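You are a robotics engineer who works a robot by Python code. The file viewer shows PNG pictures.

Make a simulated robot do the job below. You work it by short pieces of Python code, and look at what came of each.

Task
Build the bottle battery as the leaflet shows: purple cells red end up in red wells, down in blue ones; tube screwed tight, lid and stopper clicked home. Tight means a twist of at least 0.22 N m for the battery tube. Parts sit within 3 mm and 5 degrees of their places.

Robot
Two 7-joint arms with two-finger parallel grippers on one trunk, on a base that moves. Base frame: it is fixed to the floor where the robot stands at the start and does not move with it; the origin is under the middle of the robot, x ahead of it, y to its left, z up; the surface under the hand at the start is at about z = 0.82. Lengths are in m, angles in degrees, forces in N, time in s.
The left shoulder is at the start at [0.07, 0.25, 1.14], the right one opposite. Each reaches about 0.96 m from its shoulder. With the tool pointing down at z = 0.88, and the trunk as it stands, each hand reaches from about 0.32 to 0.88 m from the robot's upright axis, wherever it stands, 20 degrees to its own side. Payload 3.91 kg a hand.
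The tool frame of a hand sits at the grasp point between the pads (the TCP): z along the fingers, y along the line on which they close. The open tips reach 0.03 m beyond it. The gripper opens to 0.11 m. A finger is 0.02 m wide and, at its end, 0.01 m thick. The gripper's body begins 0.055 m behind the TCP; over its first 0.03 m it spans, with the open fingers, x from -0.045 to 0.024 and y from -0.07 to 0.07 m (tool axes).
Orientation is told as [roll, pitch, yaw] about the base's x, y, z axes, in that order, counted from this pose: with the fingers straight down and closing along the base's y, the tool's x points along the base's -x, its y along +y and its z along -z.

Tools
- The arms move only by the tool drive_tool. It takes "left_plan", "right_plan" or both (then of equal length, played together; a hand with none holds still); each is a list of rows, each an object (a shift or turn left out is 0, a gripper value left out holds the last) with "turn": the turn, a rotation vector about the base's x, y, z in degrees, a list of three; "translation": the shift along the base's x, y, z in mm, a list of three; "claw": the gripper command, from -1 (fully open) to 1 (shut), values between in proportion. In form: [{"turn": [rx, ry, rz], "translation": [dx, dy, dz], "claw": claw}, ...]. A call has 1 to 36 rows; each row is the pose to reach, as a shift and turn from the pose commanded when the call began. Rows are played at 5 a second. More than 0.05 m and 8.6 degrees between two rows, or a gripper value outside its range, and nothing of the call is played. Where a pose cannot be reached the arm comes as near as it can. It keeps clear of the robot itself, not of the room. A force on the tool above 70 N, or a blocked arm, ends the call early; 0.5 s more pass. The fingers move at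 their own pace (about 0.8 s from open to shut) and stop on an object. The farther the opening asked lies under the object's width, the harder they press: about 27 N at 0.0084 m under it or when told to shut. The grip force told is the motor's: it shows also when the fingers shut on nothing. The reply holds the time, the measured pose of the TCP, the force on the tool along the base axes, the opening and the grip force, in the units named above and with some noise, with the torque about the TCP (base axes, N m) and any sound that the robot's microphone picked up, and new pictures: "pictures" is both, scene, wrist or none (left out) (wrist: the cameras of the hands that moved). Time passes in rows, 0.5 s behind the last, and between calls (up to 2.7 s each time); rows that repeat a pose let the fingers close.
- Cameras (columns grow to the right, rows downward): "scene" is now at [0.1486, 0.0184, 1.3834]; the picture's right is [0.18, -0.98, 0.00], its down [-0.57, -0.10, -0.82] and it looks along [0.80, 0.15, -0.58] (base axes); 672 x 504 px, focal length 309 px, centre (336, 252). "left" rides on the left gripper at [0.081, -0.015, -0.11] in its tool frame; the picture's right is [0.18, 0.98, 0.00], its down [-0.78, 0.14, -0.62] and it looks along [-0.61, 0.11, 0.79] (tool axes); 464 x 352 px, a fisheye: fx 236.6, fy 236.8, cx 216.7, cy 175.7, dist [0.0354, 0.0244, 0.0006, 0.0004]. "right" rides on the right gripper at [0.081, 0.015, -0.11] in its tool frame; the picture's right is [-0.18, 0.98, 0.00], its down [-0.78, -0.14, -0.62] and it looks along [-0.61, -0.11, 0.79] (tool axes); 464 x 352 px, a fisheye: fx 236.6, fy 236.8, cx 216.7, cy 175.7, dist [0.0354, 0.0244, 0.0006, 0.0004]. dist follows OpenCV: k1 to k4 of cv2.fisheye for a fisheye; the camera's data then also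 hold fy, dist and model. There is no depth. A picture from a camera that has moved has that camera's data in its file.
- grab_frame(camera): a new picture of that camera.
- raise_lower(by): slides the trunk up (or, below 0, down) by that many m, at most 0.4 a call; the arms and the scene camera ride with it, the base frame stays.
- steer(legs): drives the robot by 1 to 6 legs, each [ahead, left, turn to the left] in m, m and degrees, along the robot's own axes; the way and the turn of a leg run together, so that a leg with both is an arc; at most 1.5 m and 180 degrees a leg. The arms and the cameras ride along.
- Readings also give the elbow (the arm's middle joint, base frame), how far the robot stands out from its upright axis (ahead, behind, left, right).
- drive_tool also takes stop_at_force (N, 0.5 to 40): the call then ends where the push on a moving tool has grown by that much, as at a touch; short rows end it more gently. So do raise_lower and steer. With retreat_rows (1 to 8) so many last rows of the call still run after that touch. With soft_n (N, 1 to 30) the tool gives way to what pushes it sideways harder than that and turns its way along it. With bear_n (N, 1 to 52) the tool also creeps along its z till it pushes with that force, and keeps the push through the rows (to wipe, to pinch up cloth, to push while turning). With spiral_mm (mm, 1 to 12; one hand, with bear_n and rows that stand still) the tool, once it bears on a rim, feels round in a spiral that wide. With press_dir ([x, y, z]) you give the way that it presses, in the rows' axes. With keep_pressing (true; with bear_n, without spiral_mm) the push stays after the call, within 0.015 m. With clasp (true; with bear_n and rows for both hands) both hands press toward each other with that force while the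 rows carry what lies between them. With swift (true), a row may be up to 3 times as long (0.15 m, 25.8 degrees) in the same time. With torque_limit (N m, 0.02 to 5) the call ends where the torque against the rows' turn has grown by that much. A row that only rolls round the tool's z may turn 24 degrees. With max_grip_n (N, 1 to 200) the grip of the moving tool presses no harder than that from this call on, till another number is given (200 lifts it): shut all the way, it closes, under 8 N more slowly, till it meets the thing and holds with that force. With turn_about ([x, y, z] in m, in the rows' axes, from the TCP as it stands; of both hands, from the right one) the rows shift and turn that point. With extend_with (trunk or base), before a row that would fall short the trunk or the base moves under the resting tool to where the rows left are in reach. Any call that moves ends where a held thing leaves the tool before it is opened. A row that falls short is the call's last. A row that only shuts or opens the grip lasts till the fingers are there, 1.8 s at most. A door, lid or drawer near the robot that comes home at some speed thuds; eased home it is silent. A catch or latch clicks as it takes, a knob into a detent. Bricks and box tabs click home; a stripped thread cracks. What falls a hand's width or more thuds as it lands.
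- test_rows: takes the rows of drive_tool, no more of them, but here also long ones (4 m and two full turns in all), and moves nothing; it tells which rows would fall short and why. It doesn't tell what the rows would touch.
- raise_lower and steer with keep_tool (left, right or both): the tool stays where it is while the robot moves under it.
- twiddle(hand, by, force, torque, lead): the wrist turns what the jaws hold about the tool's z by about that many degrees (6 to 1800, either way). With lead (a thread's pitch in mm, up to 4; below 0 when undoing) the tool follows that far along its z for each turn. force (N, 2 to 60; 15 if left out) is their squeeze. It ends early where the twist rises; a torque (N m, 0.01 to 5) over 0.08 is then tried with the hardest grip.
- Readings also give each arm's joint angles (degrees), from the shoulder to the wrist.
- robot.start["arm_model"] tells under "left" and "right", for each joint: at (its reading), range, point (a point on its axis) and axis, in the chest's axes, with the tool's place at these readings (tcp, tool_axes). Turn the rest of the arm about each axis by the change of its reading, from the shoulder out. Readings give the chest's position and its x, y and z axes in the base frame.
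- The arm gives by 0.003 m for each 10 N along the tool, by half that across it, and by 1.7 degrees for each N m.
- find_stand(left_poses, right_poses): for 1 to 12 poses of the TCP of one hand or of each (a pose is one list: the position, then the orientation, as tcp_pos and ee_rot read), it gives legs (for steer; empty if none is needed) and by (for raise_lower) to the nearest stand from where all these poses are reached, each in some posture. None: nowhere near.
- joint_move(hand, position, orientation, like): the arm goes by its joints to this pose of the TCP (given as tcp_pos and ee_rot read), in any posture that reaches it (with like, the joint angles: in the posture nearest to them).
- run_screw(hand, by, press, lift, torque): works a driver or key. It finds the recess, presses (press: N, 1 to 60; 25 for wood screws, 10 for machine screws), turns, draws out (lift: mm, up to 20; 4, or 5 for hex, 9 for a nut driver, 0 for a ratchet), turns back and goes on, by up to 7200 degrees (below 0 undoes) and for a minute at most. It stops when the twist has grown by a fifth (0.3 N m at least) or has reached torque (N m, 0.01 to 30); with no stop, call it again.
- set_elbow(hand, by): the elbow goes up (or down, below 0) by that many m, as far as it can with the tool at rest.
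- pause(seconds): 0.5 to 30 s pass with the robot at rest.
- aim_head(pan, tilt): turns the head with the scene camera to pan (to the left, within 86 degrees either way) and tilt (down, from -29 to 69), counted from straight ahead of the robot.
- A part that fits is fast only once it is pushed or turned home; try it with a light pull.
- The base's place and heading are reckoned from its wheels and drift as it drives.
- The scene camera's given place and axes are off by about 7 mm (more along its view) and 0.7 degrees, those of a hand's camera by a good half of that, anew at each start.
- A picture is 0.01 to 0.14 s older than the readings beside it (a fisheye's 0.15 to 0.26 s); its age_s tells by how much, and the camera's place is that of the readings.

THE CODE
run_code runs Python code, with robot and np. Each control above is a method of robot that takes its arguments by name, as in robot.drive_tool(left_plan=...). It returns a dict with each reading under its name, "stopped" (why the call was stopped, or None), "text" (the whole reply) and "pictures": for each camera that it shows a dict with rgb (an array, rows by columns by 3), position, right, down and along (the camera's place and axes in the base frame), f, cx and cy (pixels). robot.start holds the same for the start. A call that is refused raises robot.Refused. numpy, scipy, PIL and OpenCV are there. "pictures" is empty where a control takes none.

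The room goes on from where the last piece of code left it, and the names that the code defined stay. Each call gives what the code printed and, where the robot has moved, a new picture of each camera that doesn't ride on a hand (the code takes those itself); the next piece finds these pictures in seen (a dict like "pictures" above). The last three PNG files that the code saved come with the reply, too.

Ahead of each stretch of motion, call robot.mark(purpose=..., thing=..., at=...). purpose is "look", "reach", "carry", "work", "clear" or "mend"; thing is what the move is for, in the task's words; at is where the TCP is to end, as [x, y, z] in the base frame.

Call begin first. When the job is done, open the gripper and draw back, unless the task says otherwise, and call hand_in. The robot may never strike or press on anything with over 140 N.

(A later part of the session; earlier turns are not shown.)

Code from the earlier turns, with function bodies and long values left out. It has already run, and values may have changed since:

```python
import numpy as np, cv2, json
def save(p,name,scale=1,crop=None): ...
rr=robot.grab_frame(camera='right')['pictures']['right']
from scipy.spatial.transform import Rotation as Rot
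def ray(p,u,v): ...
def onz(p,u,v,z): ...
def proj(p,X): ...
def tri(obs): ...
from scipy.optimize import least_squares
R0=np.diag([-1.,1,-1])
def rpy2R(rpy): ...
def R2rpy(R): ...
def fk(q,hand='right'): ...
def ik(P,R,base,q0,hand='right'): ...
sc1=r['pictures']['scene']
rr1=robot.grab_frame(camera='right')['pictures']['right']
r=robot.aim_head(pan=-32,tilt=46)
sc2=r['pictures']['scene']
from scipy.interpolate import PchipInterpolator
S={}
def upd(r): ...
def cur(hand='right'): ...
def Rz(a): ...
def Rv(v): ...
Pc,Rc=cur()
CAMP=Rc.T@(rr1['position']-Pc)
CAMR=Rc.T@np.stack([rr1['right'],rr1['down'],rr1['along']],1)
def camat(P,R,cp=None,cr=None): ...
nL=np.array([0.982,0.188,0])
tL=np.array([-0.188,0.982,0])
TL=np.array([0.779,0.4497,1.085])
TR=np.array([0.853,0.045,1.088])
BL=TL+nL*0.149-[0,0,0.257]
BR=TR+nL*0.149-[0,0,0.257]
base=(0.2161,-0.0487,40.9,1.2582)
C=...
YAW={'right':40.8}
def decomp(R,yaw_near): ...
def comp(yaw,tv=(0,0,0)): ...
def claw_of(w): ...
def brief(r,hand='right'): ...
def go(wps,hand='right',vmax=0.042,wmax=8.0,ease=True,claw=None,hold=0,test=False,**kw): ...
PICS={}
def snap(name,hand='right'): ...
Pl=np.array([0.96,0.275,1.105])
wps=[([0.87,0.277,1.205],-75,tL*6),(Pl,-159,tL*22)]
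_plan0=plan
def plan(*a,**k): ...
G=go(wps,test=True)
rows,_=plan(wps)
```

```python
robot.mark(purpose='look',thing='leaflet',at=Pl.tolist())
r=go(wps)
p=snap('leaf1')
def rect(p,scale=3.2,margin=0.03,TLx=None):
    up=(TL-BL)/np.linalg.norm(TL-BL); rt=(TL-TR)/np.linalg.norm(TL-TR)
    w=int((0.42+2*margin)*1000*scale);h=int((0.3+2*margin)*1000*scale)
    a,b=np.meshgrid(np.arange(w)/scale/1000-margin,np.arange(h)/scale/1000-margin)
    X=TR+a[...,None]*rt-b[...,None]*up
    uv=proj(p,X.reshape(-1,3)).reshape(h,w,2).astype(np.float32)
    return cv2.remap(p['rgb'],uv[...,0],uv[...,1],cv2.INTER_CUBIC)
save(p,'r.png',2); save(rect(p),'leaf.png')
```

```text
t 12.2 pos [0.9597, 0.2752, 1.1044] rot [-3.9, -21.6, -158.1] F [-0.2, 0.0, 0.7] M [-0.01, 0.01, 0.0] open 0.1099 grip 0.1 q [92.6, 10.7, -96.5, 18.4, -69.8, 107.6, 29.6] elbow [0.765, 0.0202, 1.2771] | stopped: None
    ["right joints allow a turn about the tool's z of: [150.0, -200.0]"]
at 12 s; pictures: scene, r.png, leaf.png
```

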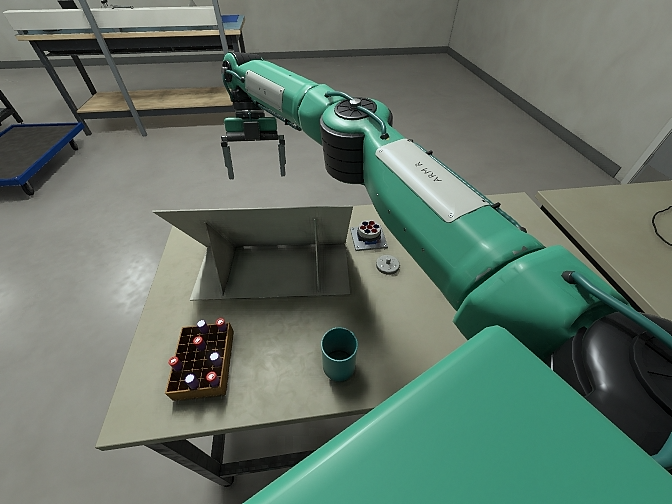

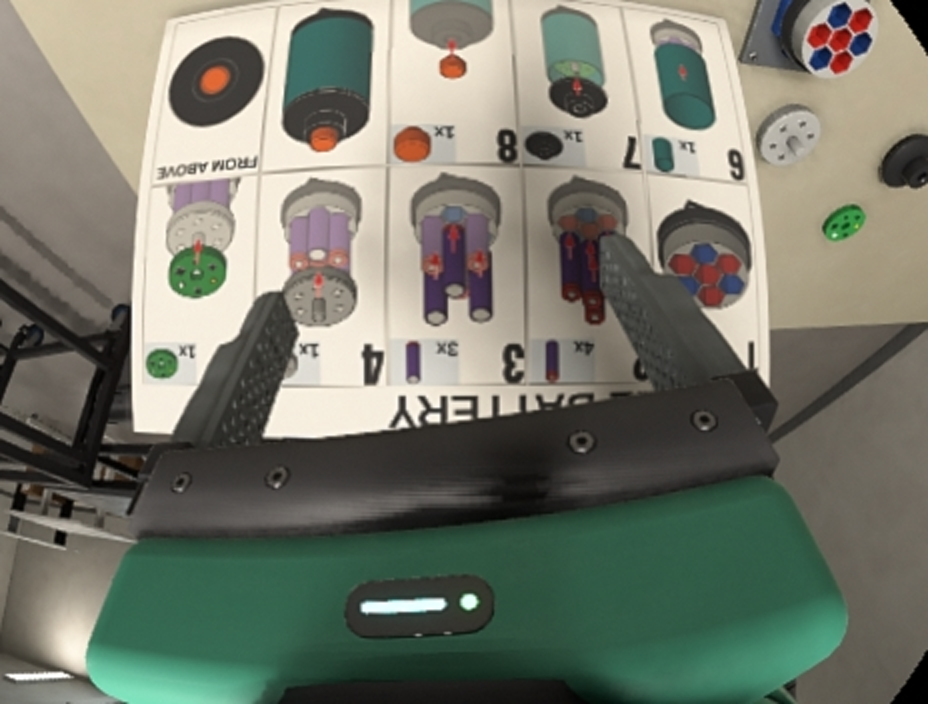

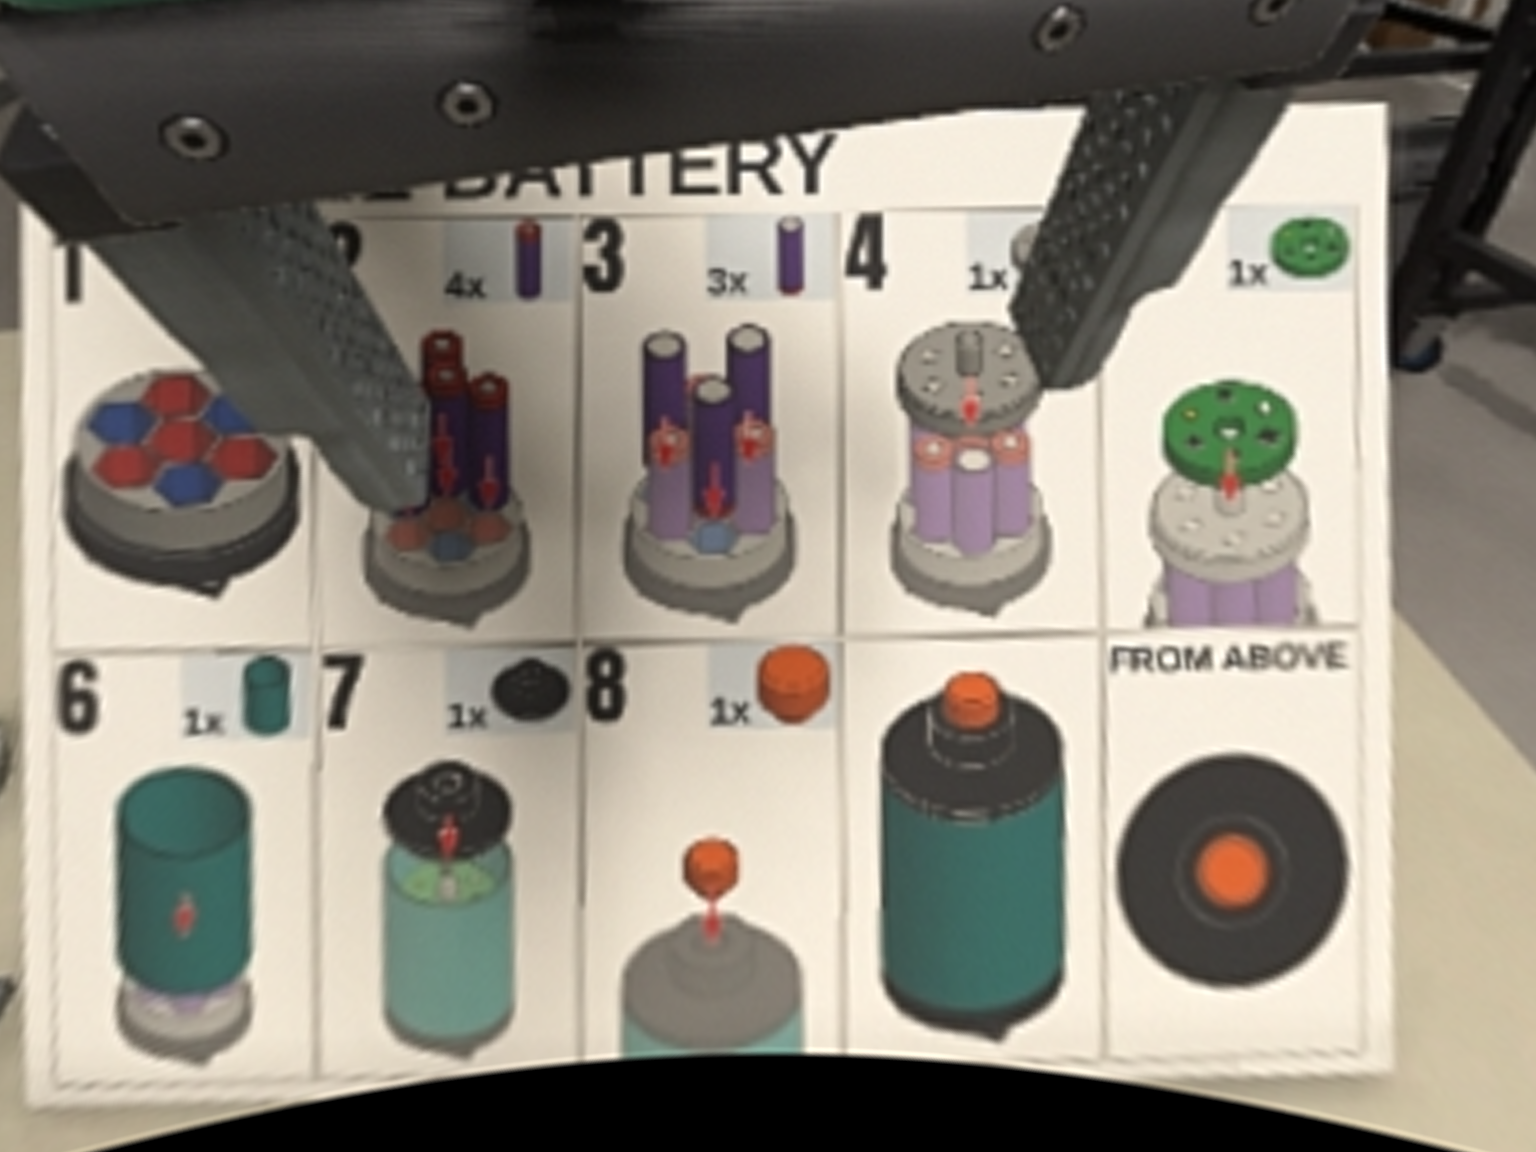

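```python
def snapavg(name,n=6,hand='right'):
    ps=[];Ps=[];Es=[]
    for i in range(n):
        r=robot.grab_frame(camera=hand); ps.append(r['pictures'][hand])
    p=dict(ps[-1]); p['rgb']=np.clip(np.mean([x['rgb'].astype(float) for x in ps],0)+0.5,0,255).astype(np.uint8)
    for k in ('position','right','down','along'): p[k]=np.mean([x[k] for x in ps],0)
    if hand!='scene': p['P'],p['R']=cur(hand)
    PICS[name]=p; return p
print(robot.grab_frame(camera='right')['text'])
p=snapavg('leaf1',8)
im=rect(p,6.4)
def sharp(im,s,a=1.0):
    b=cv2.GaussianBlur(im.astype(np.float32),(0,0),s); return np.clip(im*(1+a)-a*b,0,255).astype(np.uint8)
save(sharp(im[400:1300,1650:2780],8),'leaf45.png')
save(sharp(im[1260:2200,100:1700],8),'leaf678.png')
save(p,'parts.png',9,(360,0,464,130))
```

```text
taken
at 12 s; pictures: leaf45.png, leaf678.png, parts.png
```

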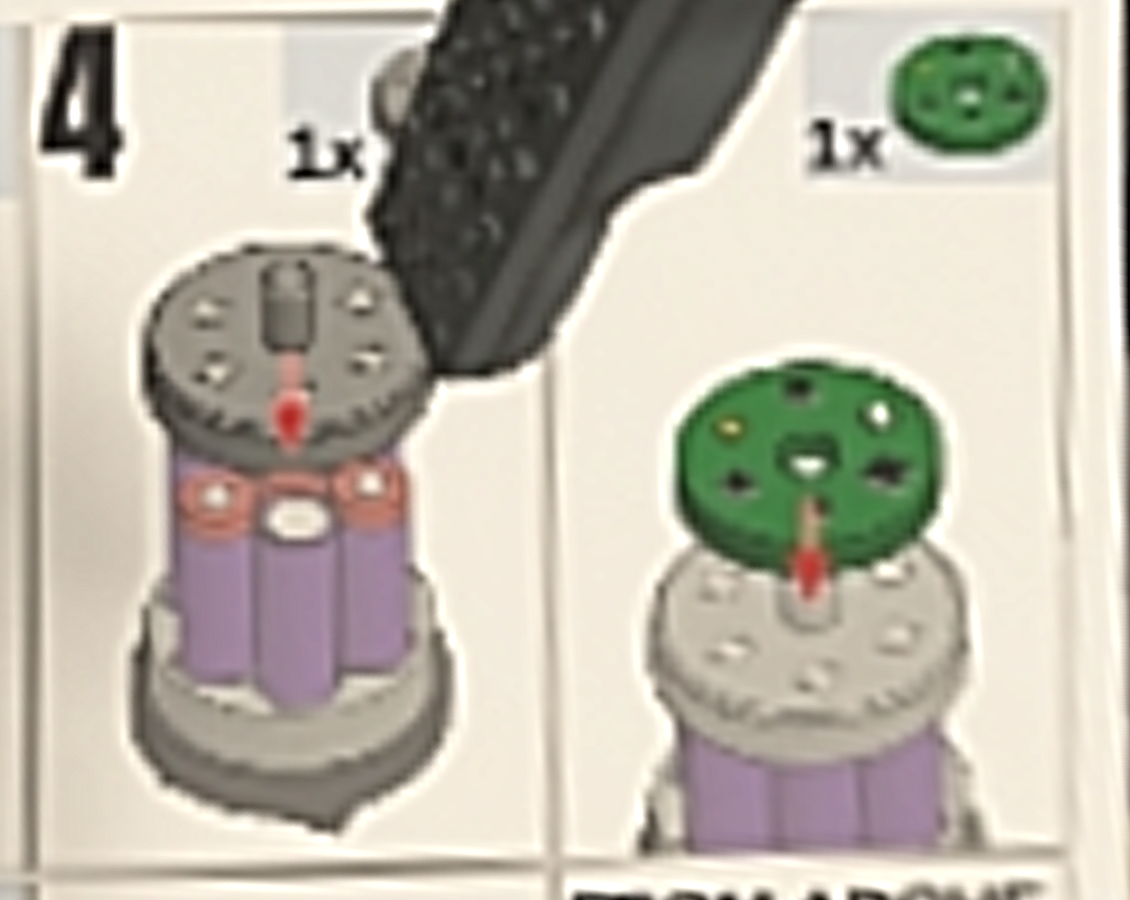

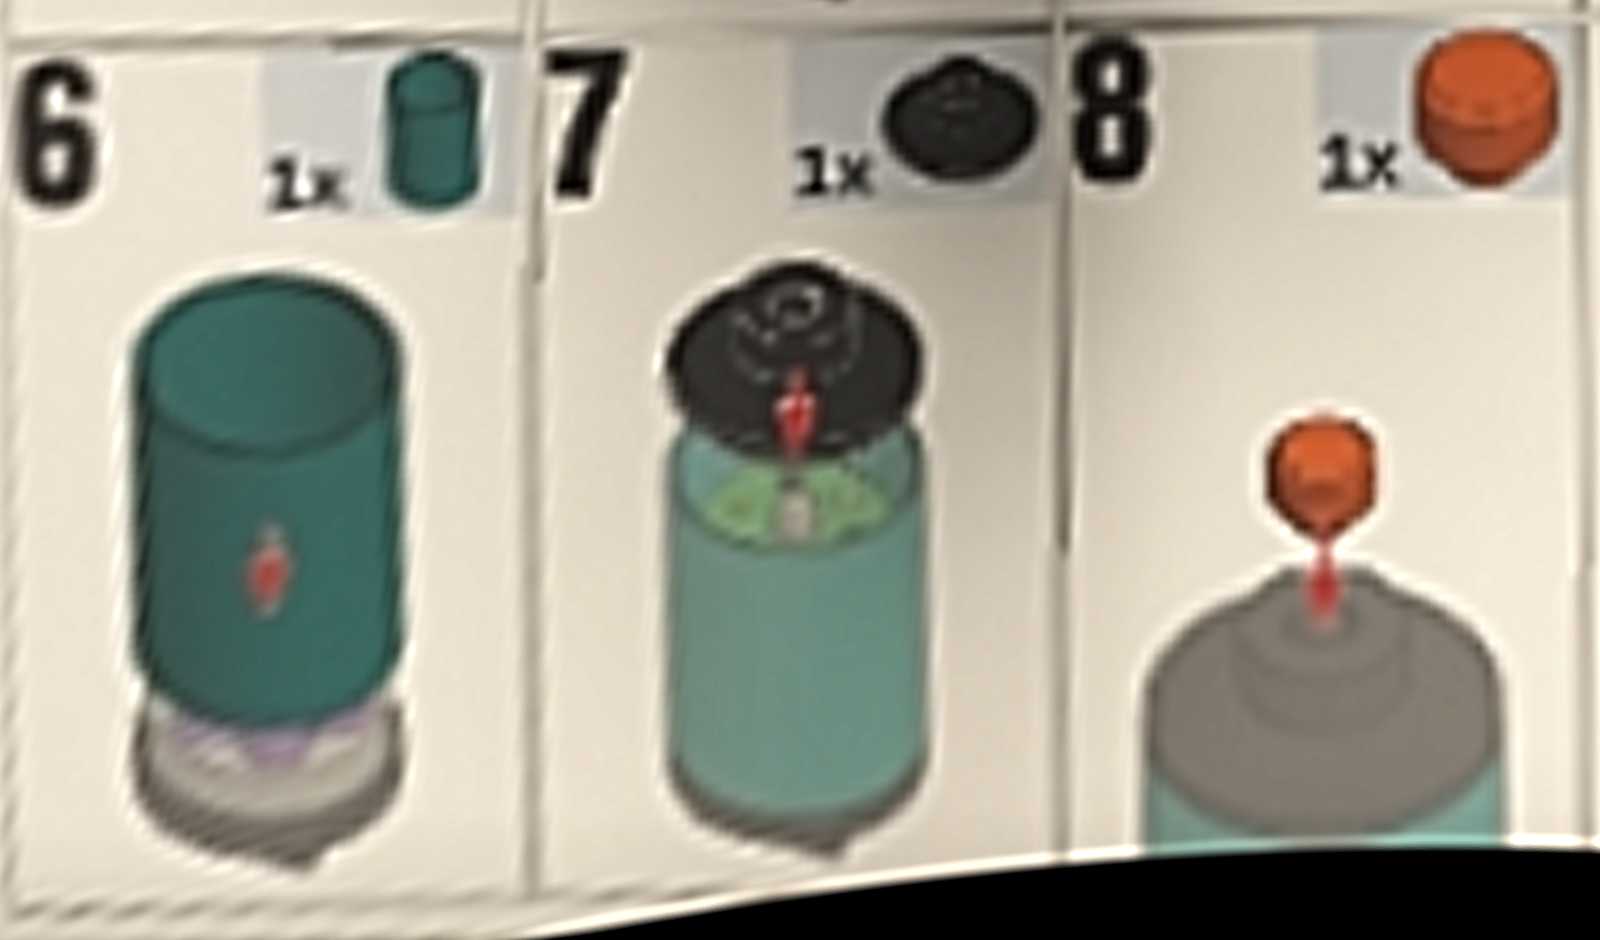

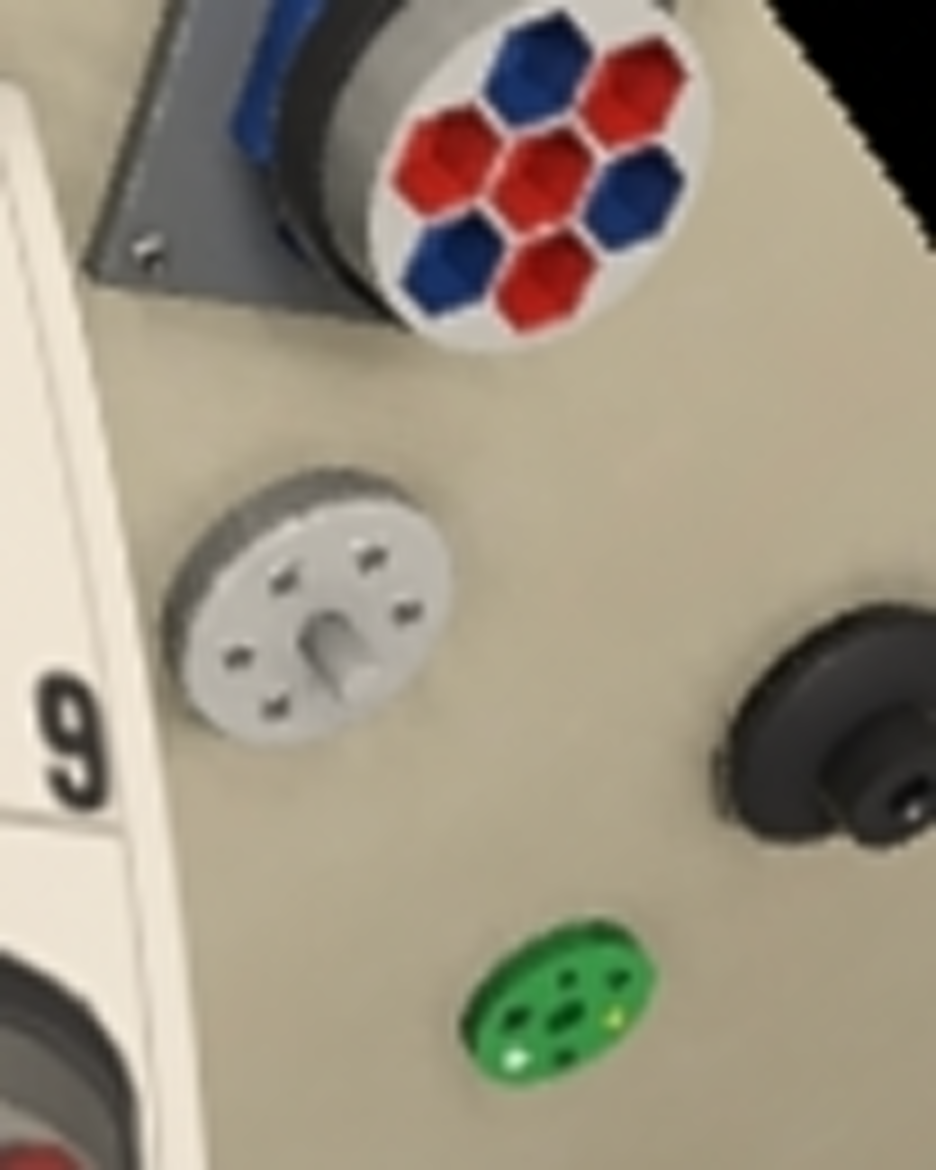

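```python
sc3=snapavg('sc3',6,'scene')
save(sc3,'s.png',9,(155,305,245,405))
save(rr1,'r.png',9,(225,0,315,65))
save(rr1,'r2.png',9,(0,0,100,150))
```

```text
at 12 s; pictures: s.png, r.png, r2.png
```

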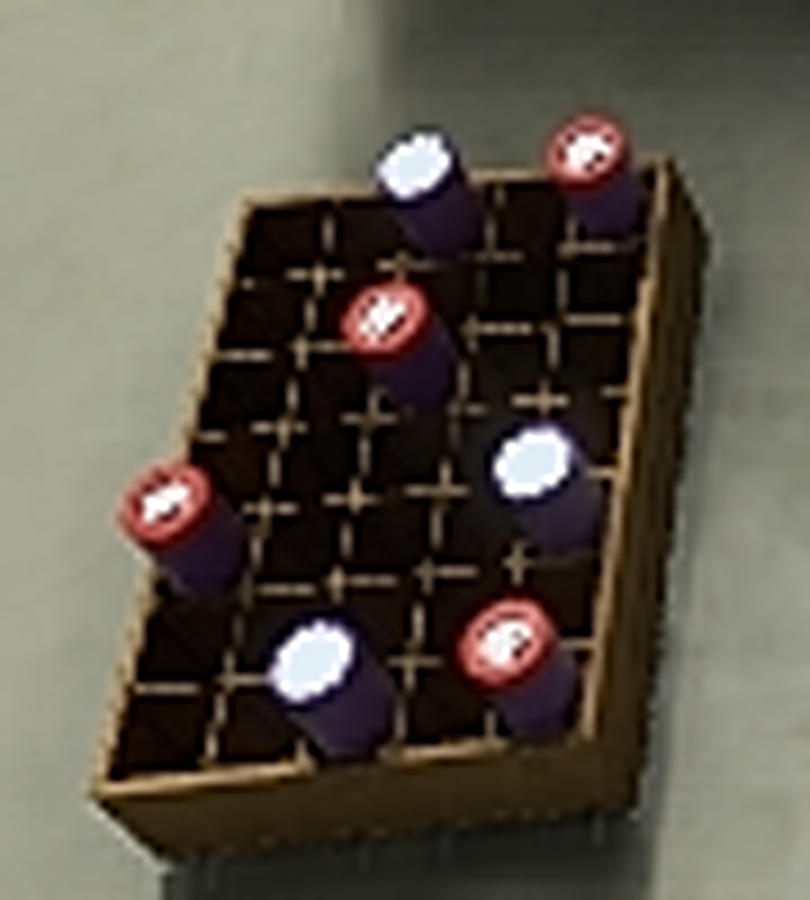

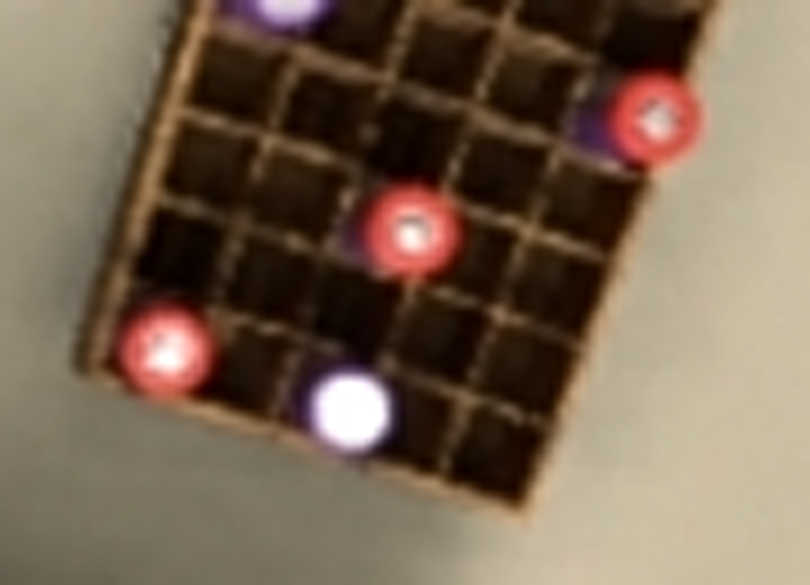

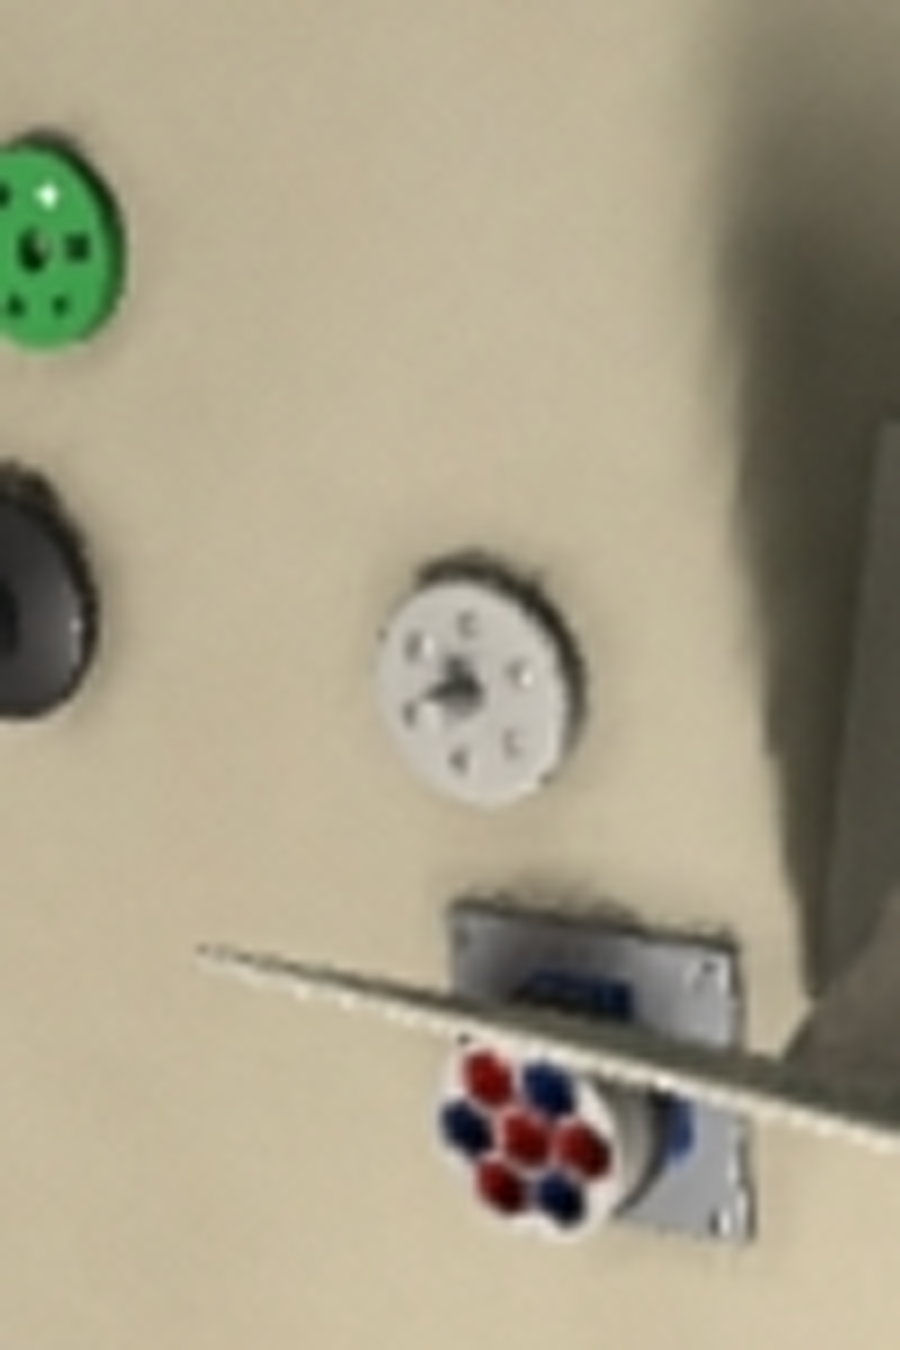

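```python
def cp(o,s,U,V): return (o[0]+(U+.5)/s-.5,o[1]+(V+.5)/s-.5)
cs=dict(R1=(588,150),W1=(414,165),R2=(386,317),R3=(166,502),W2=(533,461),W3=(314,660),R4=(507,641))
cr=dict(R1=(167,351),W1=(351,412),R2=(411,231),R3=(656,120))
CELL={}
for k in cs:
    u,v=cp((155,305),9,*cs[k]); CELL[k]=onz(sc3,u+.5,v+.5,0.892)
    print(k,CELL[k], (onz(rr1,*cp((225,0),9,*cr[k]),0.892),tri([(sc3,u+.5,v+.5),(rr1,*cp((225,0),9,*cr[k]))])) if k in cr else '')
lf=PICS['leaf1']
for nm,a,b in [('c',(540,180),(526,1139)),('r1',(446,160),(585,1150)),('r2',(545,282),(488,1077)),('r3',(633,90),(501,1186)),('b1',(538,68),(560,1198)),('b2',(453,264),(548,1088)),('b3',(632,198),(467,1128)),('gwhite',(516,1057),(48,193)),('gchip',(516,1017),(77,246))]:
    print(nm,tri([(lf,*cp((360,0),9,*a)),(rr1,*cp((0,0),9,*b))]))
```

```text
R1 [0.6557 0.2999 0.892 ] (array([0.6543, 0.2993, 0.892 ]), (array([0.6543, 0.2988, 0.8943]), [array([-0.,  0.]), array([-0.1,  0. ])]))
W1 [0.6452 0.3399 0.892 ] (array([0.6439, 0.3385, 0.892 ]), (array([0.6438, 0.338 , 0.8949]), [array([ 0.1, -0. ]), array([0.1, 0. ])]))
R2 [0.6065 0.3282 0.892 ] (array([0.6054, 0.3272, 0.892 ]), (array([0.6055, 0.3269, 0.8943]), [array([0.1, 0. ]), array([ 0.1, -0. ])]))
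R3 [0.5571 0.3559 0.892 ] (array([0.5561, 0.3555, 0.892 ]), (array([0.5565, 0.355 , 0.8935]), [array([-0.,  0.]), array([-0., -0.])]))
W2 [0.5786 0.2797 0.892 ] 
W3 [0.5295 0.307  0.892 ] 
R4 [0.5397 0.2682 0.892 ] 
c (array([ 1.0471, -0.0076,  0.8636]), [array([-2.1, -0.5]), array([-1.1,  0.4])])
r1 (array([1.0416, 0.0117, 0.8633]), [array([-2.2, -0.5]), array([-1.2,  0.4])])
r2 (array([ 1.0331, -0.0236,  0.8629]), [array([-2. , -0.5]), array([-1.1,  0.4])])
r3 (array([ 1.0677, -0.0135,  0.863 ]), [array([-2. , -0.5]), array([-1.1,  0.4])])
b1 (array([1.062 , 0.0065, 0.8632]), [array([-2.2, -0.5]), array([-1.1,  0.4])])
b2 (array([ 1.0274, -0.0038,  0.8627]), [array([-2. , -0.5]), array([-1.2,  0.4])])
b3 (array([ 1.0531, -0.0277,  0.8634]), [array([-2. , -0.5]), array([-1.1,  0.4])])
gwhite (array([ 0.8547, -0.2489,  0.8227]), [array([-0.8, -0.3]), array([-0.8,  0.2])])
gchip (array([ 0.8662, -0.2357,  0.822 ]), [array([-0.8, -0.3]), array([-0.8,  0.2])])
at 12 s; pictures: none, as the robot has not moved
```

```python
robot.mark(purpose='reach',thing='purple cell, red end up',at=[0.654,0.299,0.912])
wps=[([0.89,0.28,1.165],-158,tL*12),([0.76,0.29,1.17],-152,tL*2),([0.665,0.30,1.075],-140)]
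G=go(wps,test=True); print(G[:,:4])
r=go(wps,claw=[(0.3,claw_of(0.036))],hold=1)
p=snapavg('c1',4); save(p,'r.png',2)
```

```text
11 every row is in reach
[[   0.9491    0.2759    1.1188 -158.8116]
 [   0.9285    0.2773    1.143  -158.6095]
 [   0.8954    0.2796    1.1641 -158.0932]
 [   0.8559    0.2825    1.1674 -157.0489]
 [   0.8162    0.2854    1.169  -155.347 ]
 [   0.7766    0.2886    1.1699 -153.1274]
 [   0.7378    0.2921    1.1646 -150.1403]
 [   0.7071    0.2951    1.1398 -146.7388]
 [   0.6836    0.2977    1.1078 -143.3368]
 [   0.6706    0.2993    1.0855 -141.0738]
 [   0.665     0.3       1.075  -140.    ]]
t 15.4 pos [0.6665, 0.2975, 1.0727] rot [-0.1, -0.2, -140.1] F [-1.1, -0.2, 0.1] M [0.0, 0.02, -0.02] open 0.0364 grip 0.1 q [99.4, 21.4, -101.2, 96.5, -82.1, 81.2, 74.7] elbow [0.7996, -0.0472, 1.3186] | stopped: None
    ["right joints allow a turn about the tool's z of: [100.0, -240.0]"]
at 15 s; pictures: scene, r.png
```

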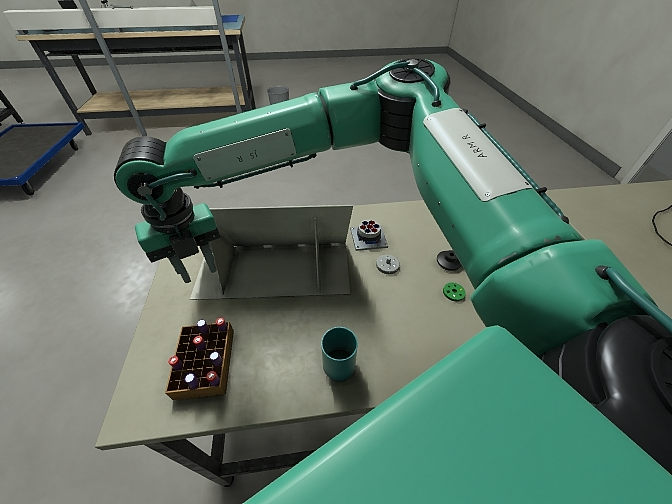

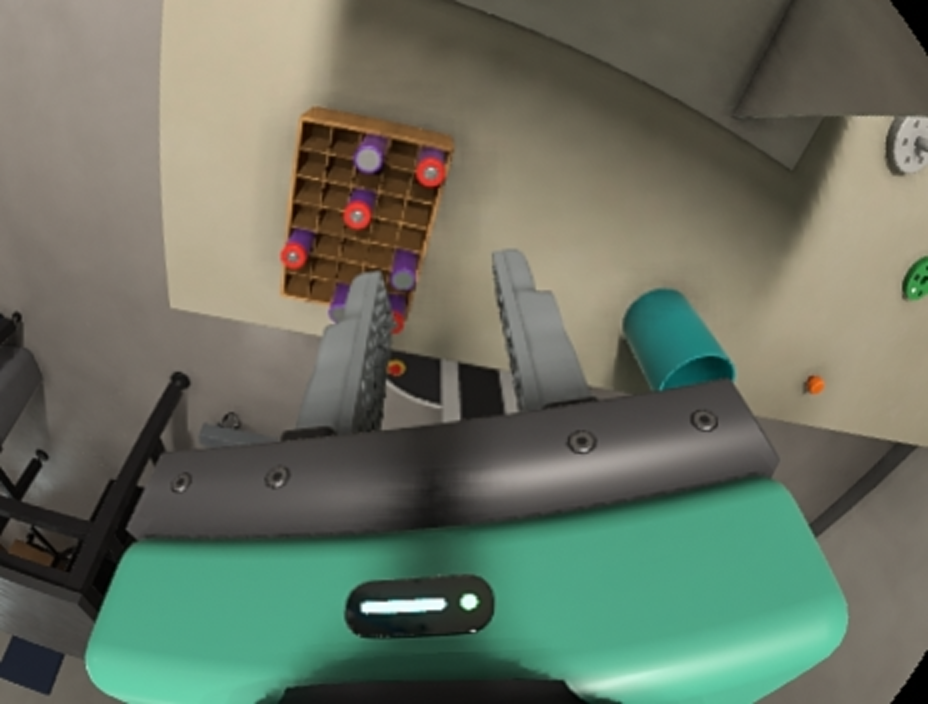

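```python
def tcp_from(p):
    M=np.stack([p['right'],p['down'],p['along']],1); U,_,Vt=np.linalg.svd(M); M=U@Vt
    R=M@CAMR.T; U,_,Vt=np.linalg.svd(R); R=U@Vt
    return p['position']-R@CAMP,R
for i in range(4):
    q=robot.grab_frame(camera='right')['pictures']['right']; P,R=tcp_from(q); print(P,R2rpy(R),q['position'],q['age_s'])
for k in ('leaf1','c1'):
    P,R=tcp_from(PICS[k]); print(k,P,R2rpy(R))
p=snapavg('c1',6)
save(p,'r.png',9,(130,45,240,175))
save(p,'r2.png',9,(150,115,300,225))
```

```text
[0.6647 0.2964 1.0744] [  -0.0894   -0.2943 -140.3265] [0.7373 0.337  1.1835] 0.176
[0.6647 0.2964 1.0744] [  -0.0894   -0.2943 -140.3265] [0.7373 0.337  1.1835] 0.176
[0.6647 0.2964 1.0744] [  -0.0894   -0.2943 -140.3265] [0.7373 0.337  1.1835] 0.176
[0.6647 0.2964 1.0744] [  -0.0894   -0.2943 -140.3265] [0.7373 0.337  1.1835] 0.176
leaf1 [0.9607 0.2747 1.105 ] [  -3.852   -21.4833 -158.4597]
c1 [0.6647 0.2964 1.0744] [  -0.0894   -0.2943 -140.3265]
at 15 s; pictures: r.png, r2.png
```

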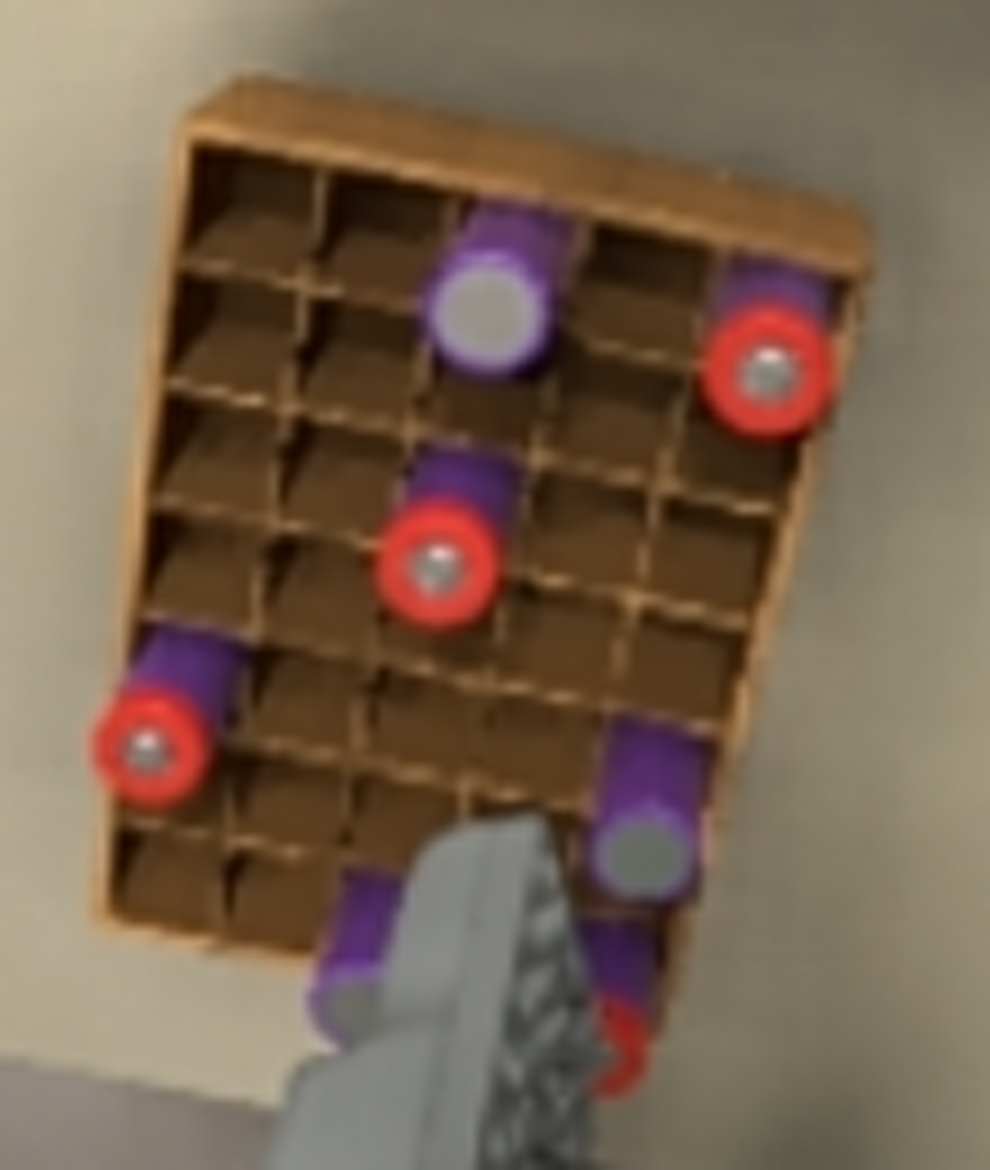

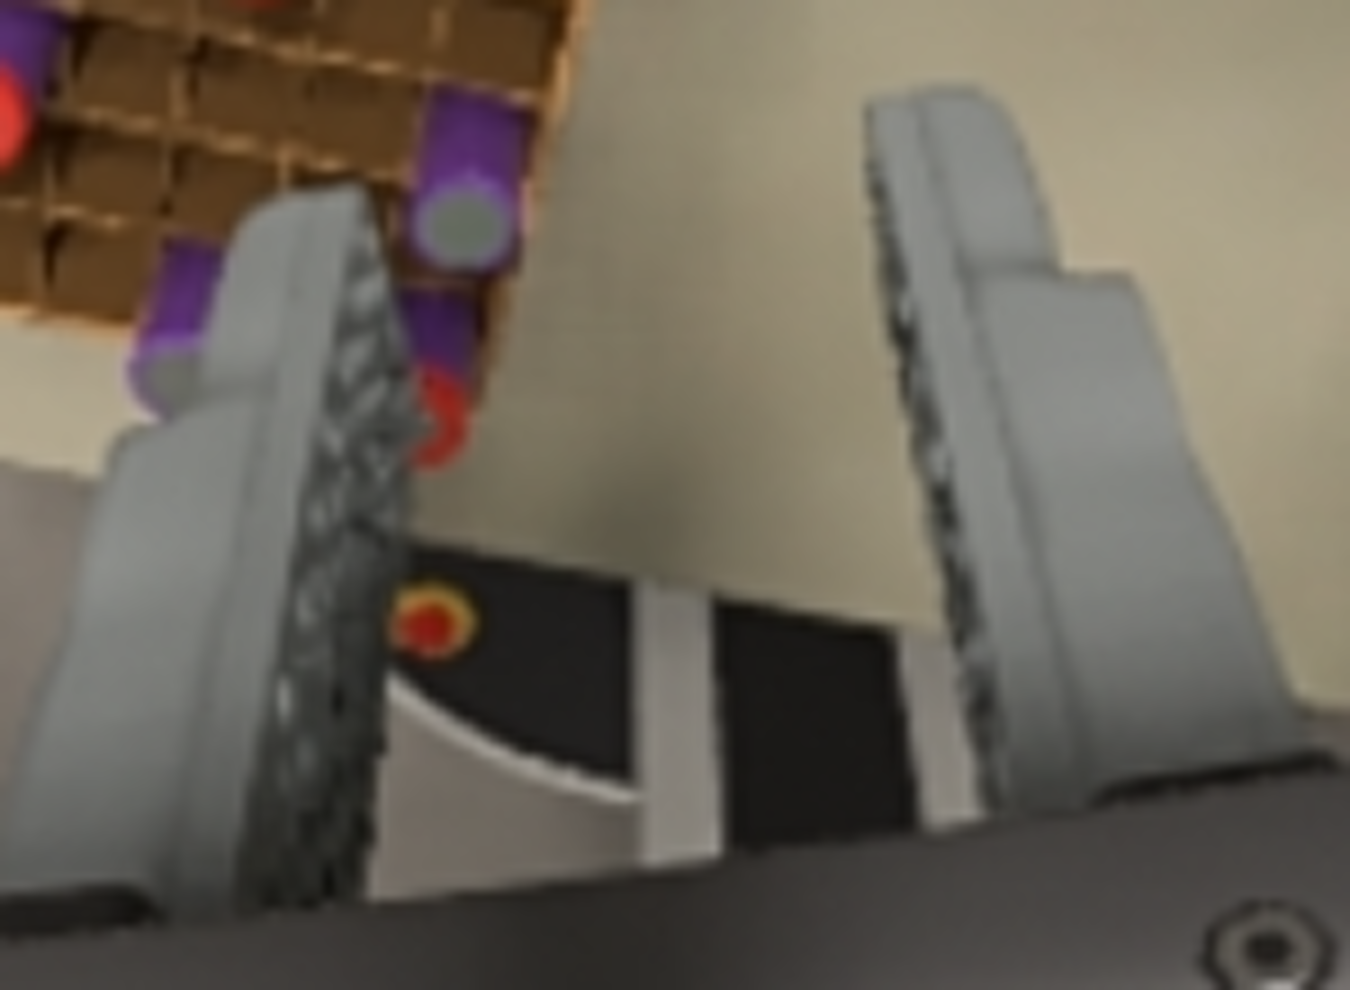

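```python
print(S['text'])
a=robot.grab_frame(camera='right')['pictures']['right']['rgb'].astype(float);b=robot.grab_frame(camera='right')['pictures']['right']['rgb'].astype(float)
print('frame diff',np.abs(a-b).mean())
P0=np.array(robot.start['right_tcp_pos']);R_=rpy2R(robot.start['right_ee_rot'])
print(R_.T@(rr['position']-P0)); print(R_.T@np.stack([rr['right'],rr['down'],rr['along']],1))
c1=PICS['c1']
cc=dict(R1=(769,371),W1=(488,314),R2=(437,563),R3=(150,745),W2=(644,853))
for k in cc:
    u=cp((130,45),9,*cc[k]); print(k,onz(c1,*u,0.892), tri([(c1,*u),(rr1,*cp((225,0),9,*cr[k]))]) if k in cr else '')
# fingertips in the tool frame
c0=camat(np.zeros(3),np.eye(3))
for nm,pts,w in [('c1',[cp((150,115),9,357,184),cp((150,115),9,866,100)],0.0364),('open',[(140,145.5),(300.3,118)],0.1099)]:
    for (u,v),sg in zip(pts,(-1,1)):
        print(nm,[onz(c0,u,v,z) for z in (0.025,0.03)],sg*w/2)
```

```text
time: 15.4
left_tcp_pos: [0.3418, 0.4673, 1.2608]
left_ee_rot: [-0.1, 0.1, 40.8]
left_contact_force: [0.0, 0.2, -0.1]
left_moment: [-0.02, -0.04, -0.02]
left_opening: 0.1096
left_finger_force: 0.1
left_joint angles: [96.2, 62.7, -63.9, 120.8, 110.0, -115.1, 63.1]
left_elbow: [0.0281, 0.5693, 1.2906]
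right_tcp_pos: [0.6665, 0.2975, 1.0727]
right_ee_rot: [-0.1, -0.2, -140.1]
right_contact_force: [-1.1, -0.2, 0.1]
right_moment: [0.0, 0.02, -0.02]
right_opening: 0.0364
right_finger_force: 0.1
right_joint angles: [99.4, 21.4, -101.2, 96.5, -82.1, 81.2, 74.7]
right_elbow: [0.7996, -0.0472, 1.3186]
right joints allow a turn about the tool's z of: [100.0, -240.0]
trunk travel left (down, up): [-0.695, 0.245]
robot x, y, heading: [0.2138, -0.0563, 40.9]
stands out: [0.679, 0.29, 0.679, 0.447]
chest position: [0.2157, -0.0502, 1.2609]
chest axes: [[0.756, 0.6545, -0.0039], [-0.6545, 0.756, -0.0011], [0.0022, 0.0034, 1.0]]
head pan, tilt: [-32.1, 46.1]
frame diff 5.353940128657262
[ 0.0796  0.0139 -0.1115]
[[-0.1805 -0.777  -0.6032]
 [ 0.9836 -0.1423 -0.111 ]
 [ 0.0004 -0.6134  0.7898]]
R1 [0.6606 0.2958 0.892 ] (array([0.6568, 0.2975, 0.8868]), [array([-2.6,  0.7]), array([-1.8,  0.3])])
W1 [0.6493 0.3339 0.892 ] (array([0.6459, 0.3365, 0.8883]), [array([-2.7,  0.5]), array([-1.8,  0.1])])
R2 [0.612 0.324 0.892] (array([0.6065, 0.3262, 0.8839]), [array([-2.3,  0.4]), array([-1.7, -0. ])])
R3 [0.5635 0.3516 0.892 ] (array([0.556 , 0.3549, 0.8826]), [array([-2.2,  0.3]), array([-1.7, -0.3])])
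W2 [0.5833 0.2747 0.892 ] 
c1 [array([ 0.0136, -0.0149,  0.025 ]), array([ 0.0111, -0.0161,  0.03  ])] -0.0182
c1 [array([0.0139, 0.0216, 0.025 ]), array([0.0114, 0.0219, 0.03  ])] 0.0182
open [array([ 0.0125, -0.05  ,  0.025 ]), array([ 0.0099, -0.0524,  0.03  ])] -0.05495
open [array([0.0142, 0.0571, 0.025 ]), array([0.0118, 0.0587, 0.03  ])] 0.05495
at 15 s; pictures: none, as the robot has not moved
```

```python
print(sc1['position'],sc2['position'],sc3['position'],seen['scene']['position'])
l1=robot.grab_frame(camera='left')['pictures']['left']; print(l1['position'],l1['along'])
CAMP=np.array([0.081,0.015,-0.11])
def nomR():
    al=np.array([-0.605,-0.109,0.789]);al/=np.linalg.norm(al); rt=np.array([-0.1773,0.9842,0]); rt-=al*(rt@al); rt/=np.linalg.norm(rt)
    return np.stack([rt,np.cross(al,rt),al],1)
CAMR=nomR(); print(CAMR)
CMD={'right':[np.array([0.6653,0.2972,1.0738]),comp(-140.2)]}
def cur(hand='right'): return CMD[hand][0].copy(),CMD[hand][1].copy()
def meas(hand='right'): return np.array(S[hand+'_tcp_pos']),rpy2R(S[hand+'_ee_rot'])
LOG=[]
def go(wps,hand='right',vmax=0.042,wmax=8.0,ease=True,claw=None,hold=0,test=False,extra=None,**kw):
    rows,G=plan(wps,hand,vmax,wmax,ease,claw,hold)
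    if extra: rows+=[dict(rows[-1],**e) for e in extra]
    if test:
        print(len(rows),robot.test_rows(**{hand+'_plan':rows})['text']); return G
    r=upd(robot.drive_tool(**{hand+'_plan':rows},**kw))
    if r['stopped'] is None and not kw.get('bear_n') and not kw.get('soft_n'):
        CMD[hand]=[G[-1][:3].copy(),comp(G[-1][3],G[-1][4:])]; YAW[hand]=G[-1][3]
    else:
        CMD[hand]=list(meas(hand)); YAW[hand]=decomp(CMD[hand][1],(G[-1][3]+YAW[hand])/2)[0]
    LOG.append((CMD[hand][0].copy(),meas(hand)[0]))
    brief(r,hand); return r
def look(name,n=6):
    p=snapavg(name,n); p['cmd']=cur(); p['P'],p['R']=tcp_from(p)
    print(name,'cam-derived',p['P'],R2rpy(p['R']),'cmd',p['cmd'][0],R2rpy(p['cmd'][1])); return p
r=go([([0.657,0.2975,0.99],-95),([0.657,0.2975,0.942],-78)],hold=1)
p=look('c2'); save(p,'r.png',2)
l2=robot.grab_frame(camera='left')['pictures']['left']; print(l2['position'],l2['along'])
```

```text
[0.3148 0.0576 1.503 ] [ 0.3401 -0.0036  1.4856] [ 0.3408 -0.0037  1.4877] [ 0.34   -0.0035  1.4861]
[0.29   0.4039 1.373 ] [ 0.3878  0.4766 -0.7889]
[[-0.1773 -0.7763 -0.6049]
 [ 0.9842 -0.1399 -0.109 ]
 [ 0.     -0.6146  0.7888]]
t 18.7 pos [0.6555, 0.299, 0.9422] rot [-0.5, -0.2, -77.5] F [0.4, -1.0, -0.1] M [0.03, 0.03, 0.02] open 0.0364 grip 0.1 q [88.9, 18.9, -106.9, 94.0, -92.0, 72.9, 14.0] elbow [0.793, -0.0275, 1.2443] | stopped: None
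    ["right joints allow a turn about the tool's z of: [160.0, -180.0]"]
c2 cam-derived [0.657  0.299  0.9439] [ -0.409   -0.2568 -77.7092] cmd [0.657  0.2975 0.942 ] [  0.   0. -78.]
[0.29   0.4039 1.373 ] [ 0.3877  0.4767 -0.7889]
at 19 s; pictures: scene, r.png
```

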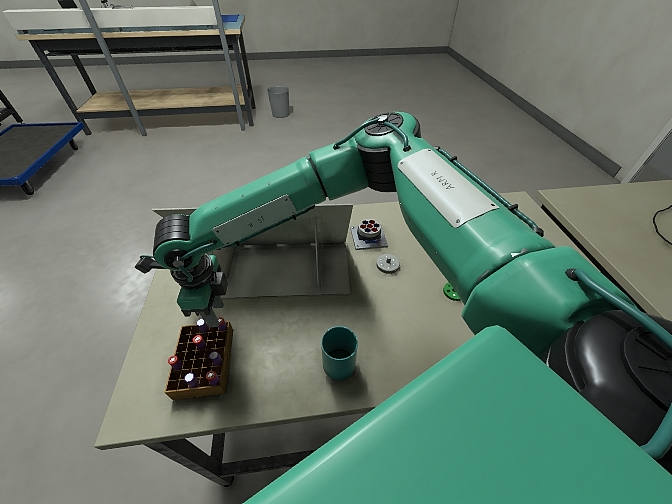

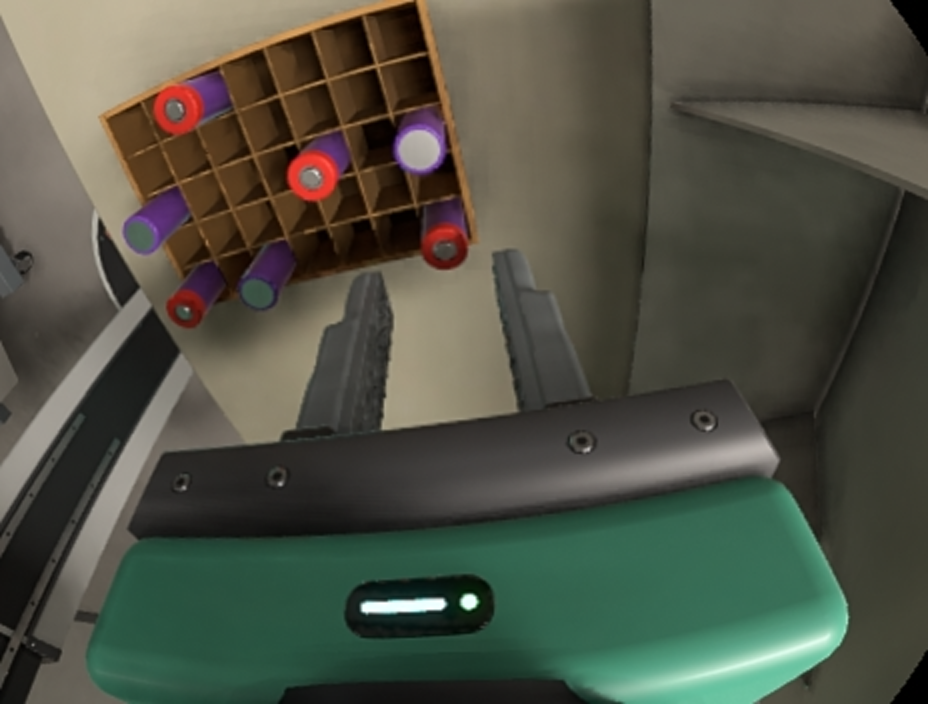

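```python
from scipy.ndimage import map_coordinates, gaussian_filter
CAL=np.zeros(6)  # shift (m, tool axes), turn (rad, tool axes)
def cam(p,cal=None):
    cal=CAL if cal is None else cal
    return camat(p['P'],p['R'],CAMP+cal[:3],Rot.from_rotvec(cal[3:]).as_matrix()@CAMR)|{'rgb':p.get('rgb')}
for k in ('rr1','leaf1','c1','c2'): PICS[k]['P'],PICS[k]['R']=tcp_from(PICS[k])
def samp(p,uv,img=None):
    img=p['rgb'] if img is None else img
    return np.stack([map_coordinates(img[...,c].astype(float),[uv[...,1],uv[...,0]],order=3,mode='nearest') for c in range(3)],-1)
def ortho(c,X,half=0.02,s=15,e1=(1,0,0),e2=(0,-1,0)):
    n=int(2*half*1000*s); g=(np.arange(n)+.5)/s/1000-half; a,b=np.meshgrid(g,g)
    W=np.array(X)+a[...,None]*np.array(e1,float)+b[...,None]*np.array(e2,float)
    uv=proj(c,W.reshape(-1,3)).reshape(n,n,2).astype(np.float32)
    return cv2.remap(c['rgb'],uv[...,0],uv[...,1],cv2.INTER_CUBIC)
def edgepts(c,X,r,w=0.002,feat=None,angs=None,e1=(1,0,0),e2=(0,1,0),minq=0.3):
    angs=np.radians(np.arange(0,360,6) if angs is None else angs); rs=np.linspace(r-w,r+w,41)
    dirs=np.cos(angs)[:,None]*np.array(e1,float)+np.sin(angs)[:,None]*np.array(e2,float)
    W=np.array(X)+dirs[:,None,:]*rs[None,:,None]
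    uv=proj(c,W.reshape(-1,3)).reshape(len(angs),len(rs),2); I=samp(c,uv)
    if feat is None: g=np.linalg.norm(np.gradient(I,axis=1),axis=2)
    else: g=-np.gradient(feat(I),axis=1)
    g=gaussian_filter(g,(0,1.5)); j=g.argmax(1); q=g.max(1); ok=(j>1)&(j<39)&(q>minq*np.median(q))
    out=[]
    for i in np.where(ok)[0]:
        a,b,d=g[i,j[i]-1:j[i]+2]; dj=0.5*(a-d)/(a-2*b+d-1e-12)
        out.append(np.array(X)+dirs[i]*np.interp(j[i]+dj,np.arange(41),rs))
    return np.array(out)
def fitcirc(c,X,r,w=0.002,feat=None,angs=None,fixr=False,it=3):
    X=np.array(X,float)
    for _ in range(it):
        E=edgepts(c,X,r,w,feat,angs)
        s=least_squares(lambda v:np.r_[(np.linalg.norm(E[:,:2]-v[:2],axis=1)-v[2]),(v[2]-r)*(100 if fixr else 0)]*1000,[X[0],X[1],r],loss='soft_l1',f_scale=0.15)
        X[:2]=s.x[:2]; r=s.x[2]
    return X,r,float(np.std(s.fun))
redf=lambda I:I[...,0]-0.5*I[...,1]-0.5*I[...,2]
greenf=lambda I:I[...,1]
OBS=[]; tiles=[]
init={'rr1':{k:cp((225,0),9,*v) for k,v in cr.items()},'c1':{k:cp((130,45),9,*v) for k,v in cc.items()},
 'c2':{k:(v[0]/2-.25,v[1]/2-.25) for k,v in dict(R1=(444,247),W1=(420,148),R2=(312,175),R3=(177,109),W2=(259,292),W3=(140,234),R4=(185,310)).items()}}
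for pn,d in init.items():
    c=cam(PICS[pn])
    for k,uv in d.items():
        X=onz(c,*uv,0.889)
        X,r_,sd=fitcirc(c,X,0.009 if k[0]=='R' else 0.0072,0.002,redf if k[0]=='R' else greenf)
        print(pn,k,X,round(r_*1000,2),round(sd,2)); OBS.append((pn,k,proj(c,X)[0]))
        t=ortho(c,X,0.014,9); cv2.circle(t,(126,126),int(r_*9000),(0,255,0),1); tiles.append(t)
save(np.vstack([np.hstack(tiles[i:i+4]) for i in range(0,16,4)]),'t.png')
```

```text
rr1 R1 [0.6546 0.3001 0.889 ] 9.83 0.2
rr1 W1 [0.6437 0.3391 0.889 ] 7.88 0.28
rr1 R2 [0.605  0.3282 0.889 ] 9.84 0.15
rr1 R3 [0.5553 0.356  0.889 ] 9.72 0.14
c1 R1 [0.6597 0.2954 0.889 ] 9.37 0.19
c1 W1 [0.6481 0.3337 0.889 ] 7.72 0.49
c1 R2 [0.6105 0.3237 0.889 ] 9.47 0.4
c1 R3 [0.5611 0.3517 0.889 ] 9.68 0.54
c1 W2 [0.5811 0.274  0.889 ] 7.82 0.55
c2 R1 [0.6611 0.3035 0.889 ] 9.18 0.35
c2 W1 [0.6503 0.3409 0.889 ] 7.24 0.11
c2 R2 [0.612  0.3312 0.889 ] 9.39 0.28
c2 R3 [0.5631 0.359  0.889 ] 9.5 0.6
c2 W2 [0.5831 0.2809 0.889 ] 7.14 0.14
c2 W3 [0.5348 0.3102 0.889 ] 7.8 0.39
c2 R4 [0.5446 0.271  0.889 ] 8.9 0.37
at 19 s; pictures: t.png
```

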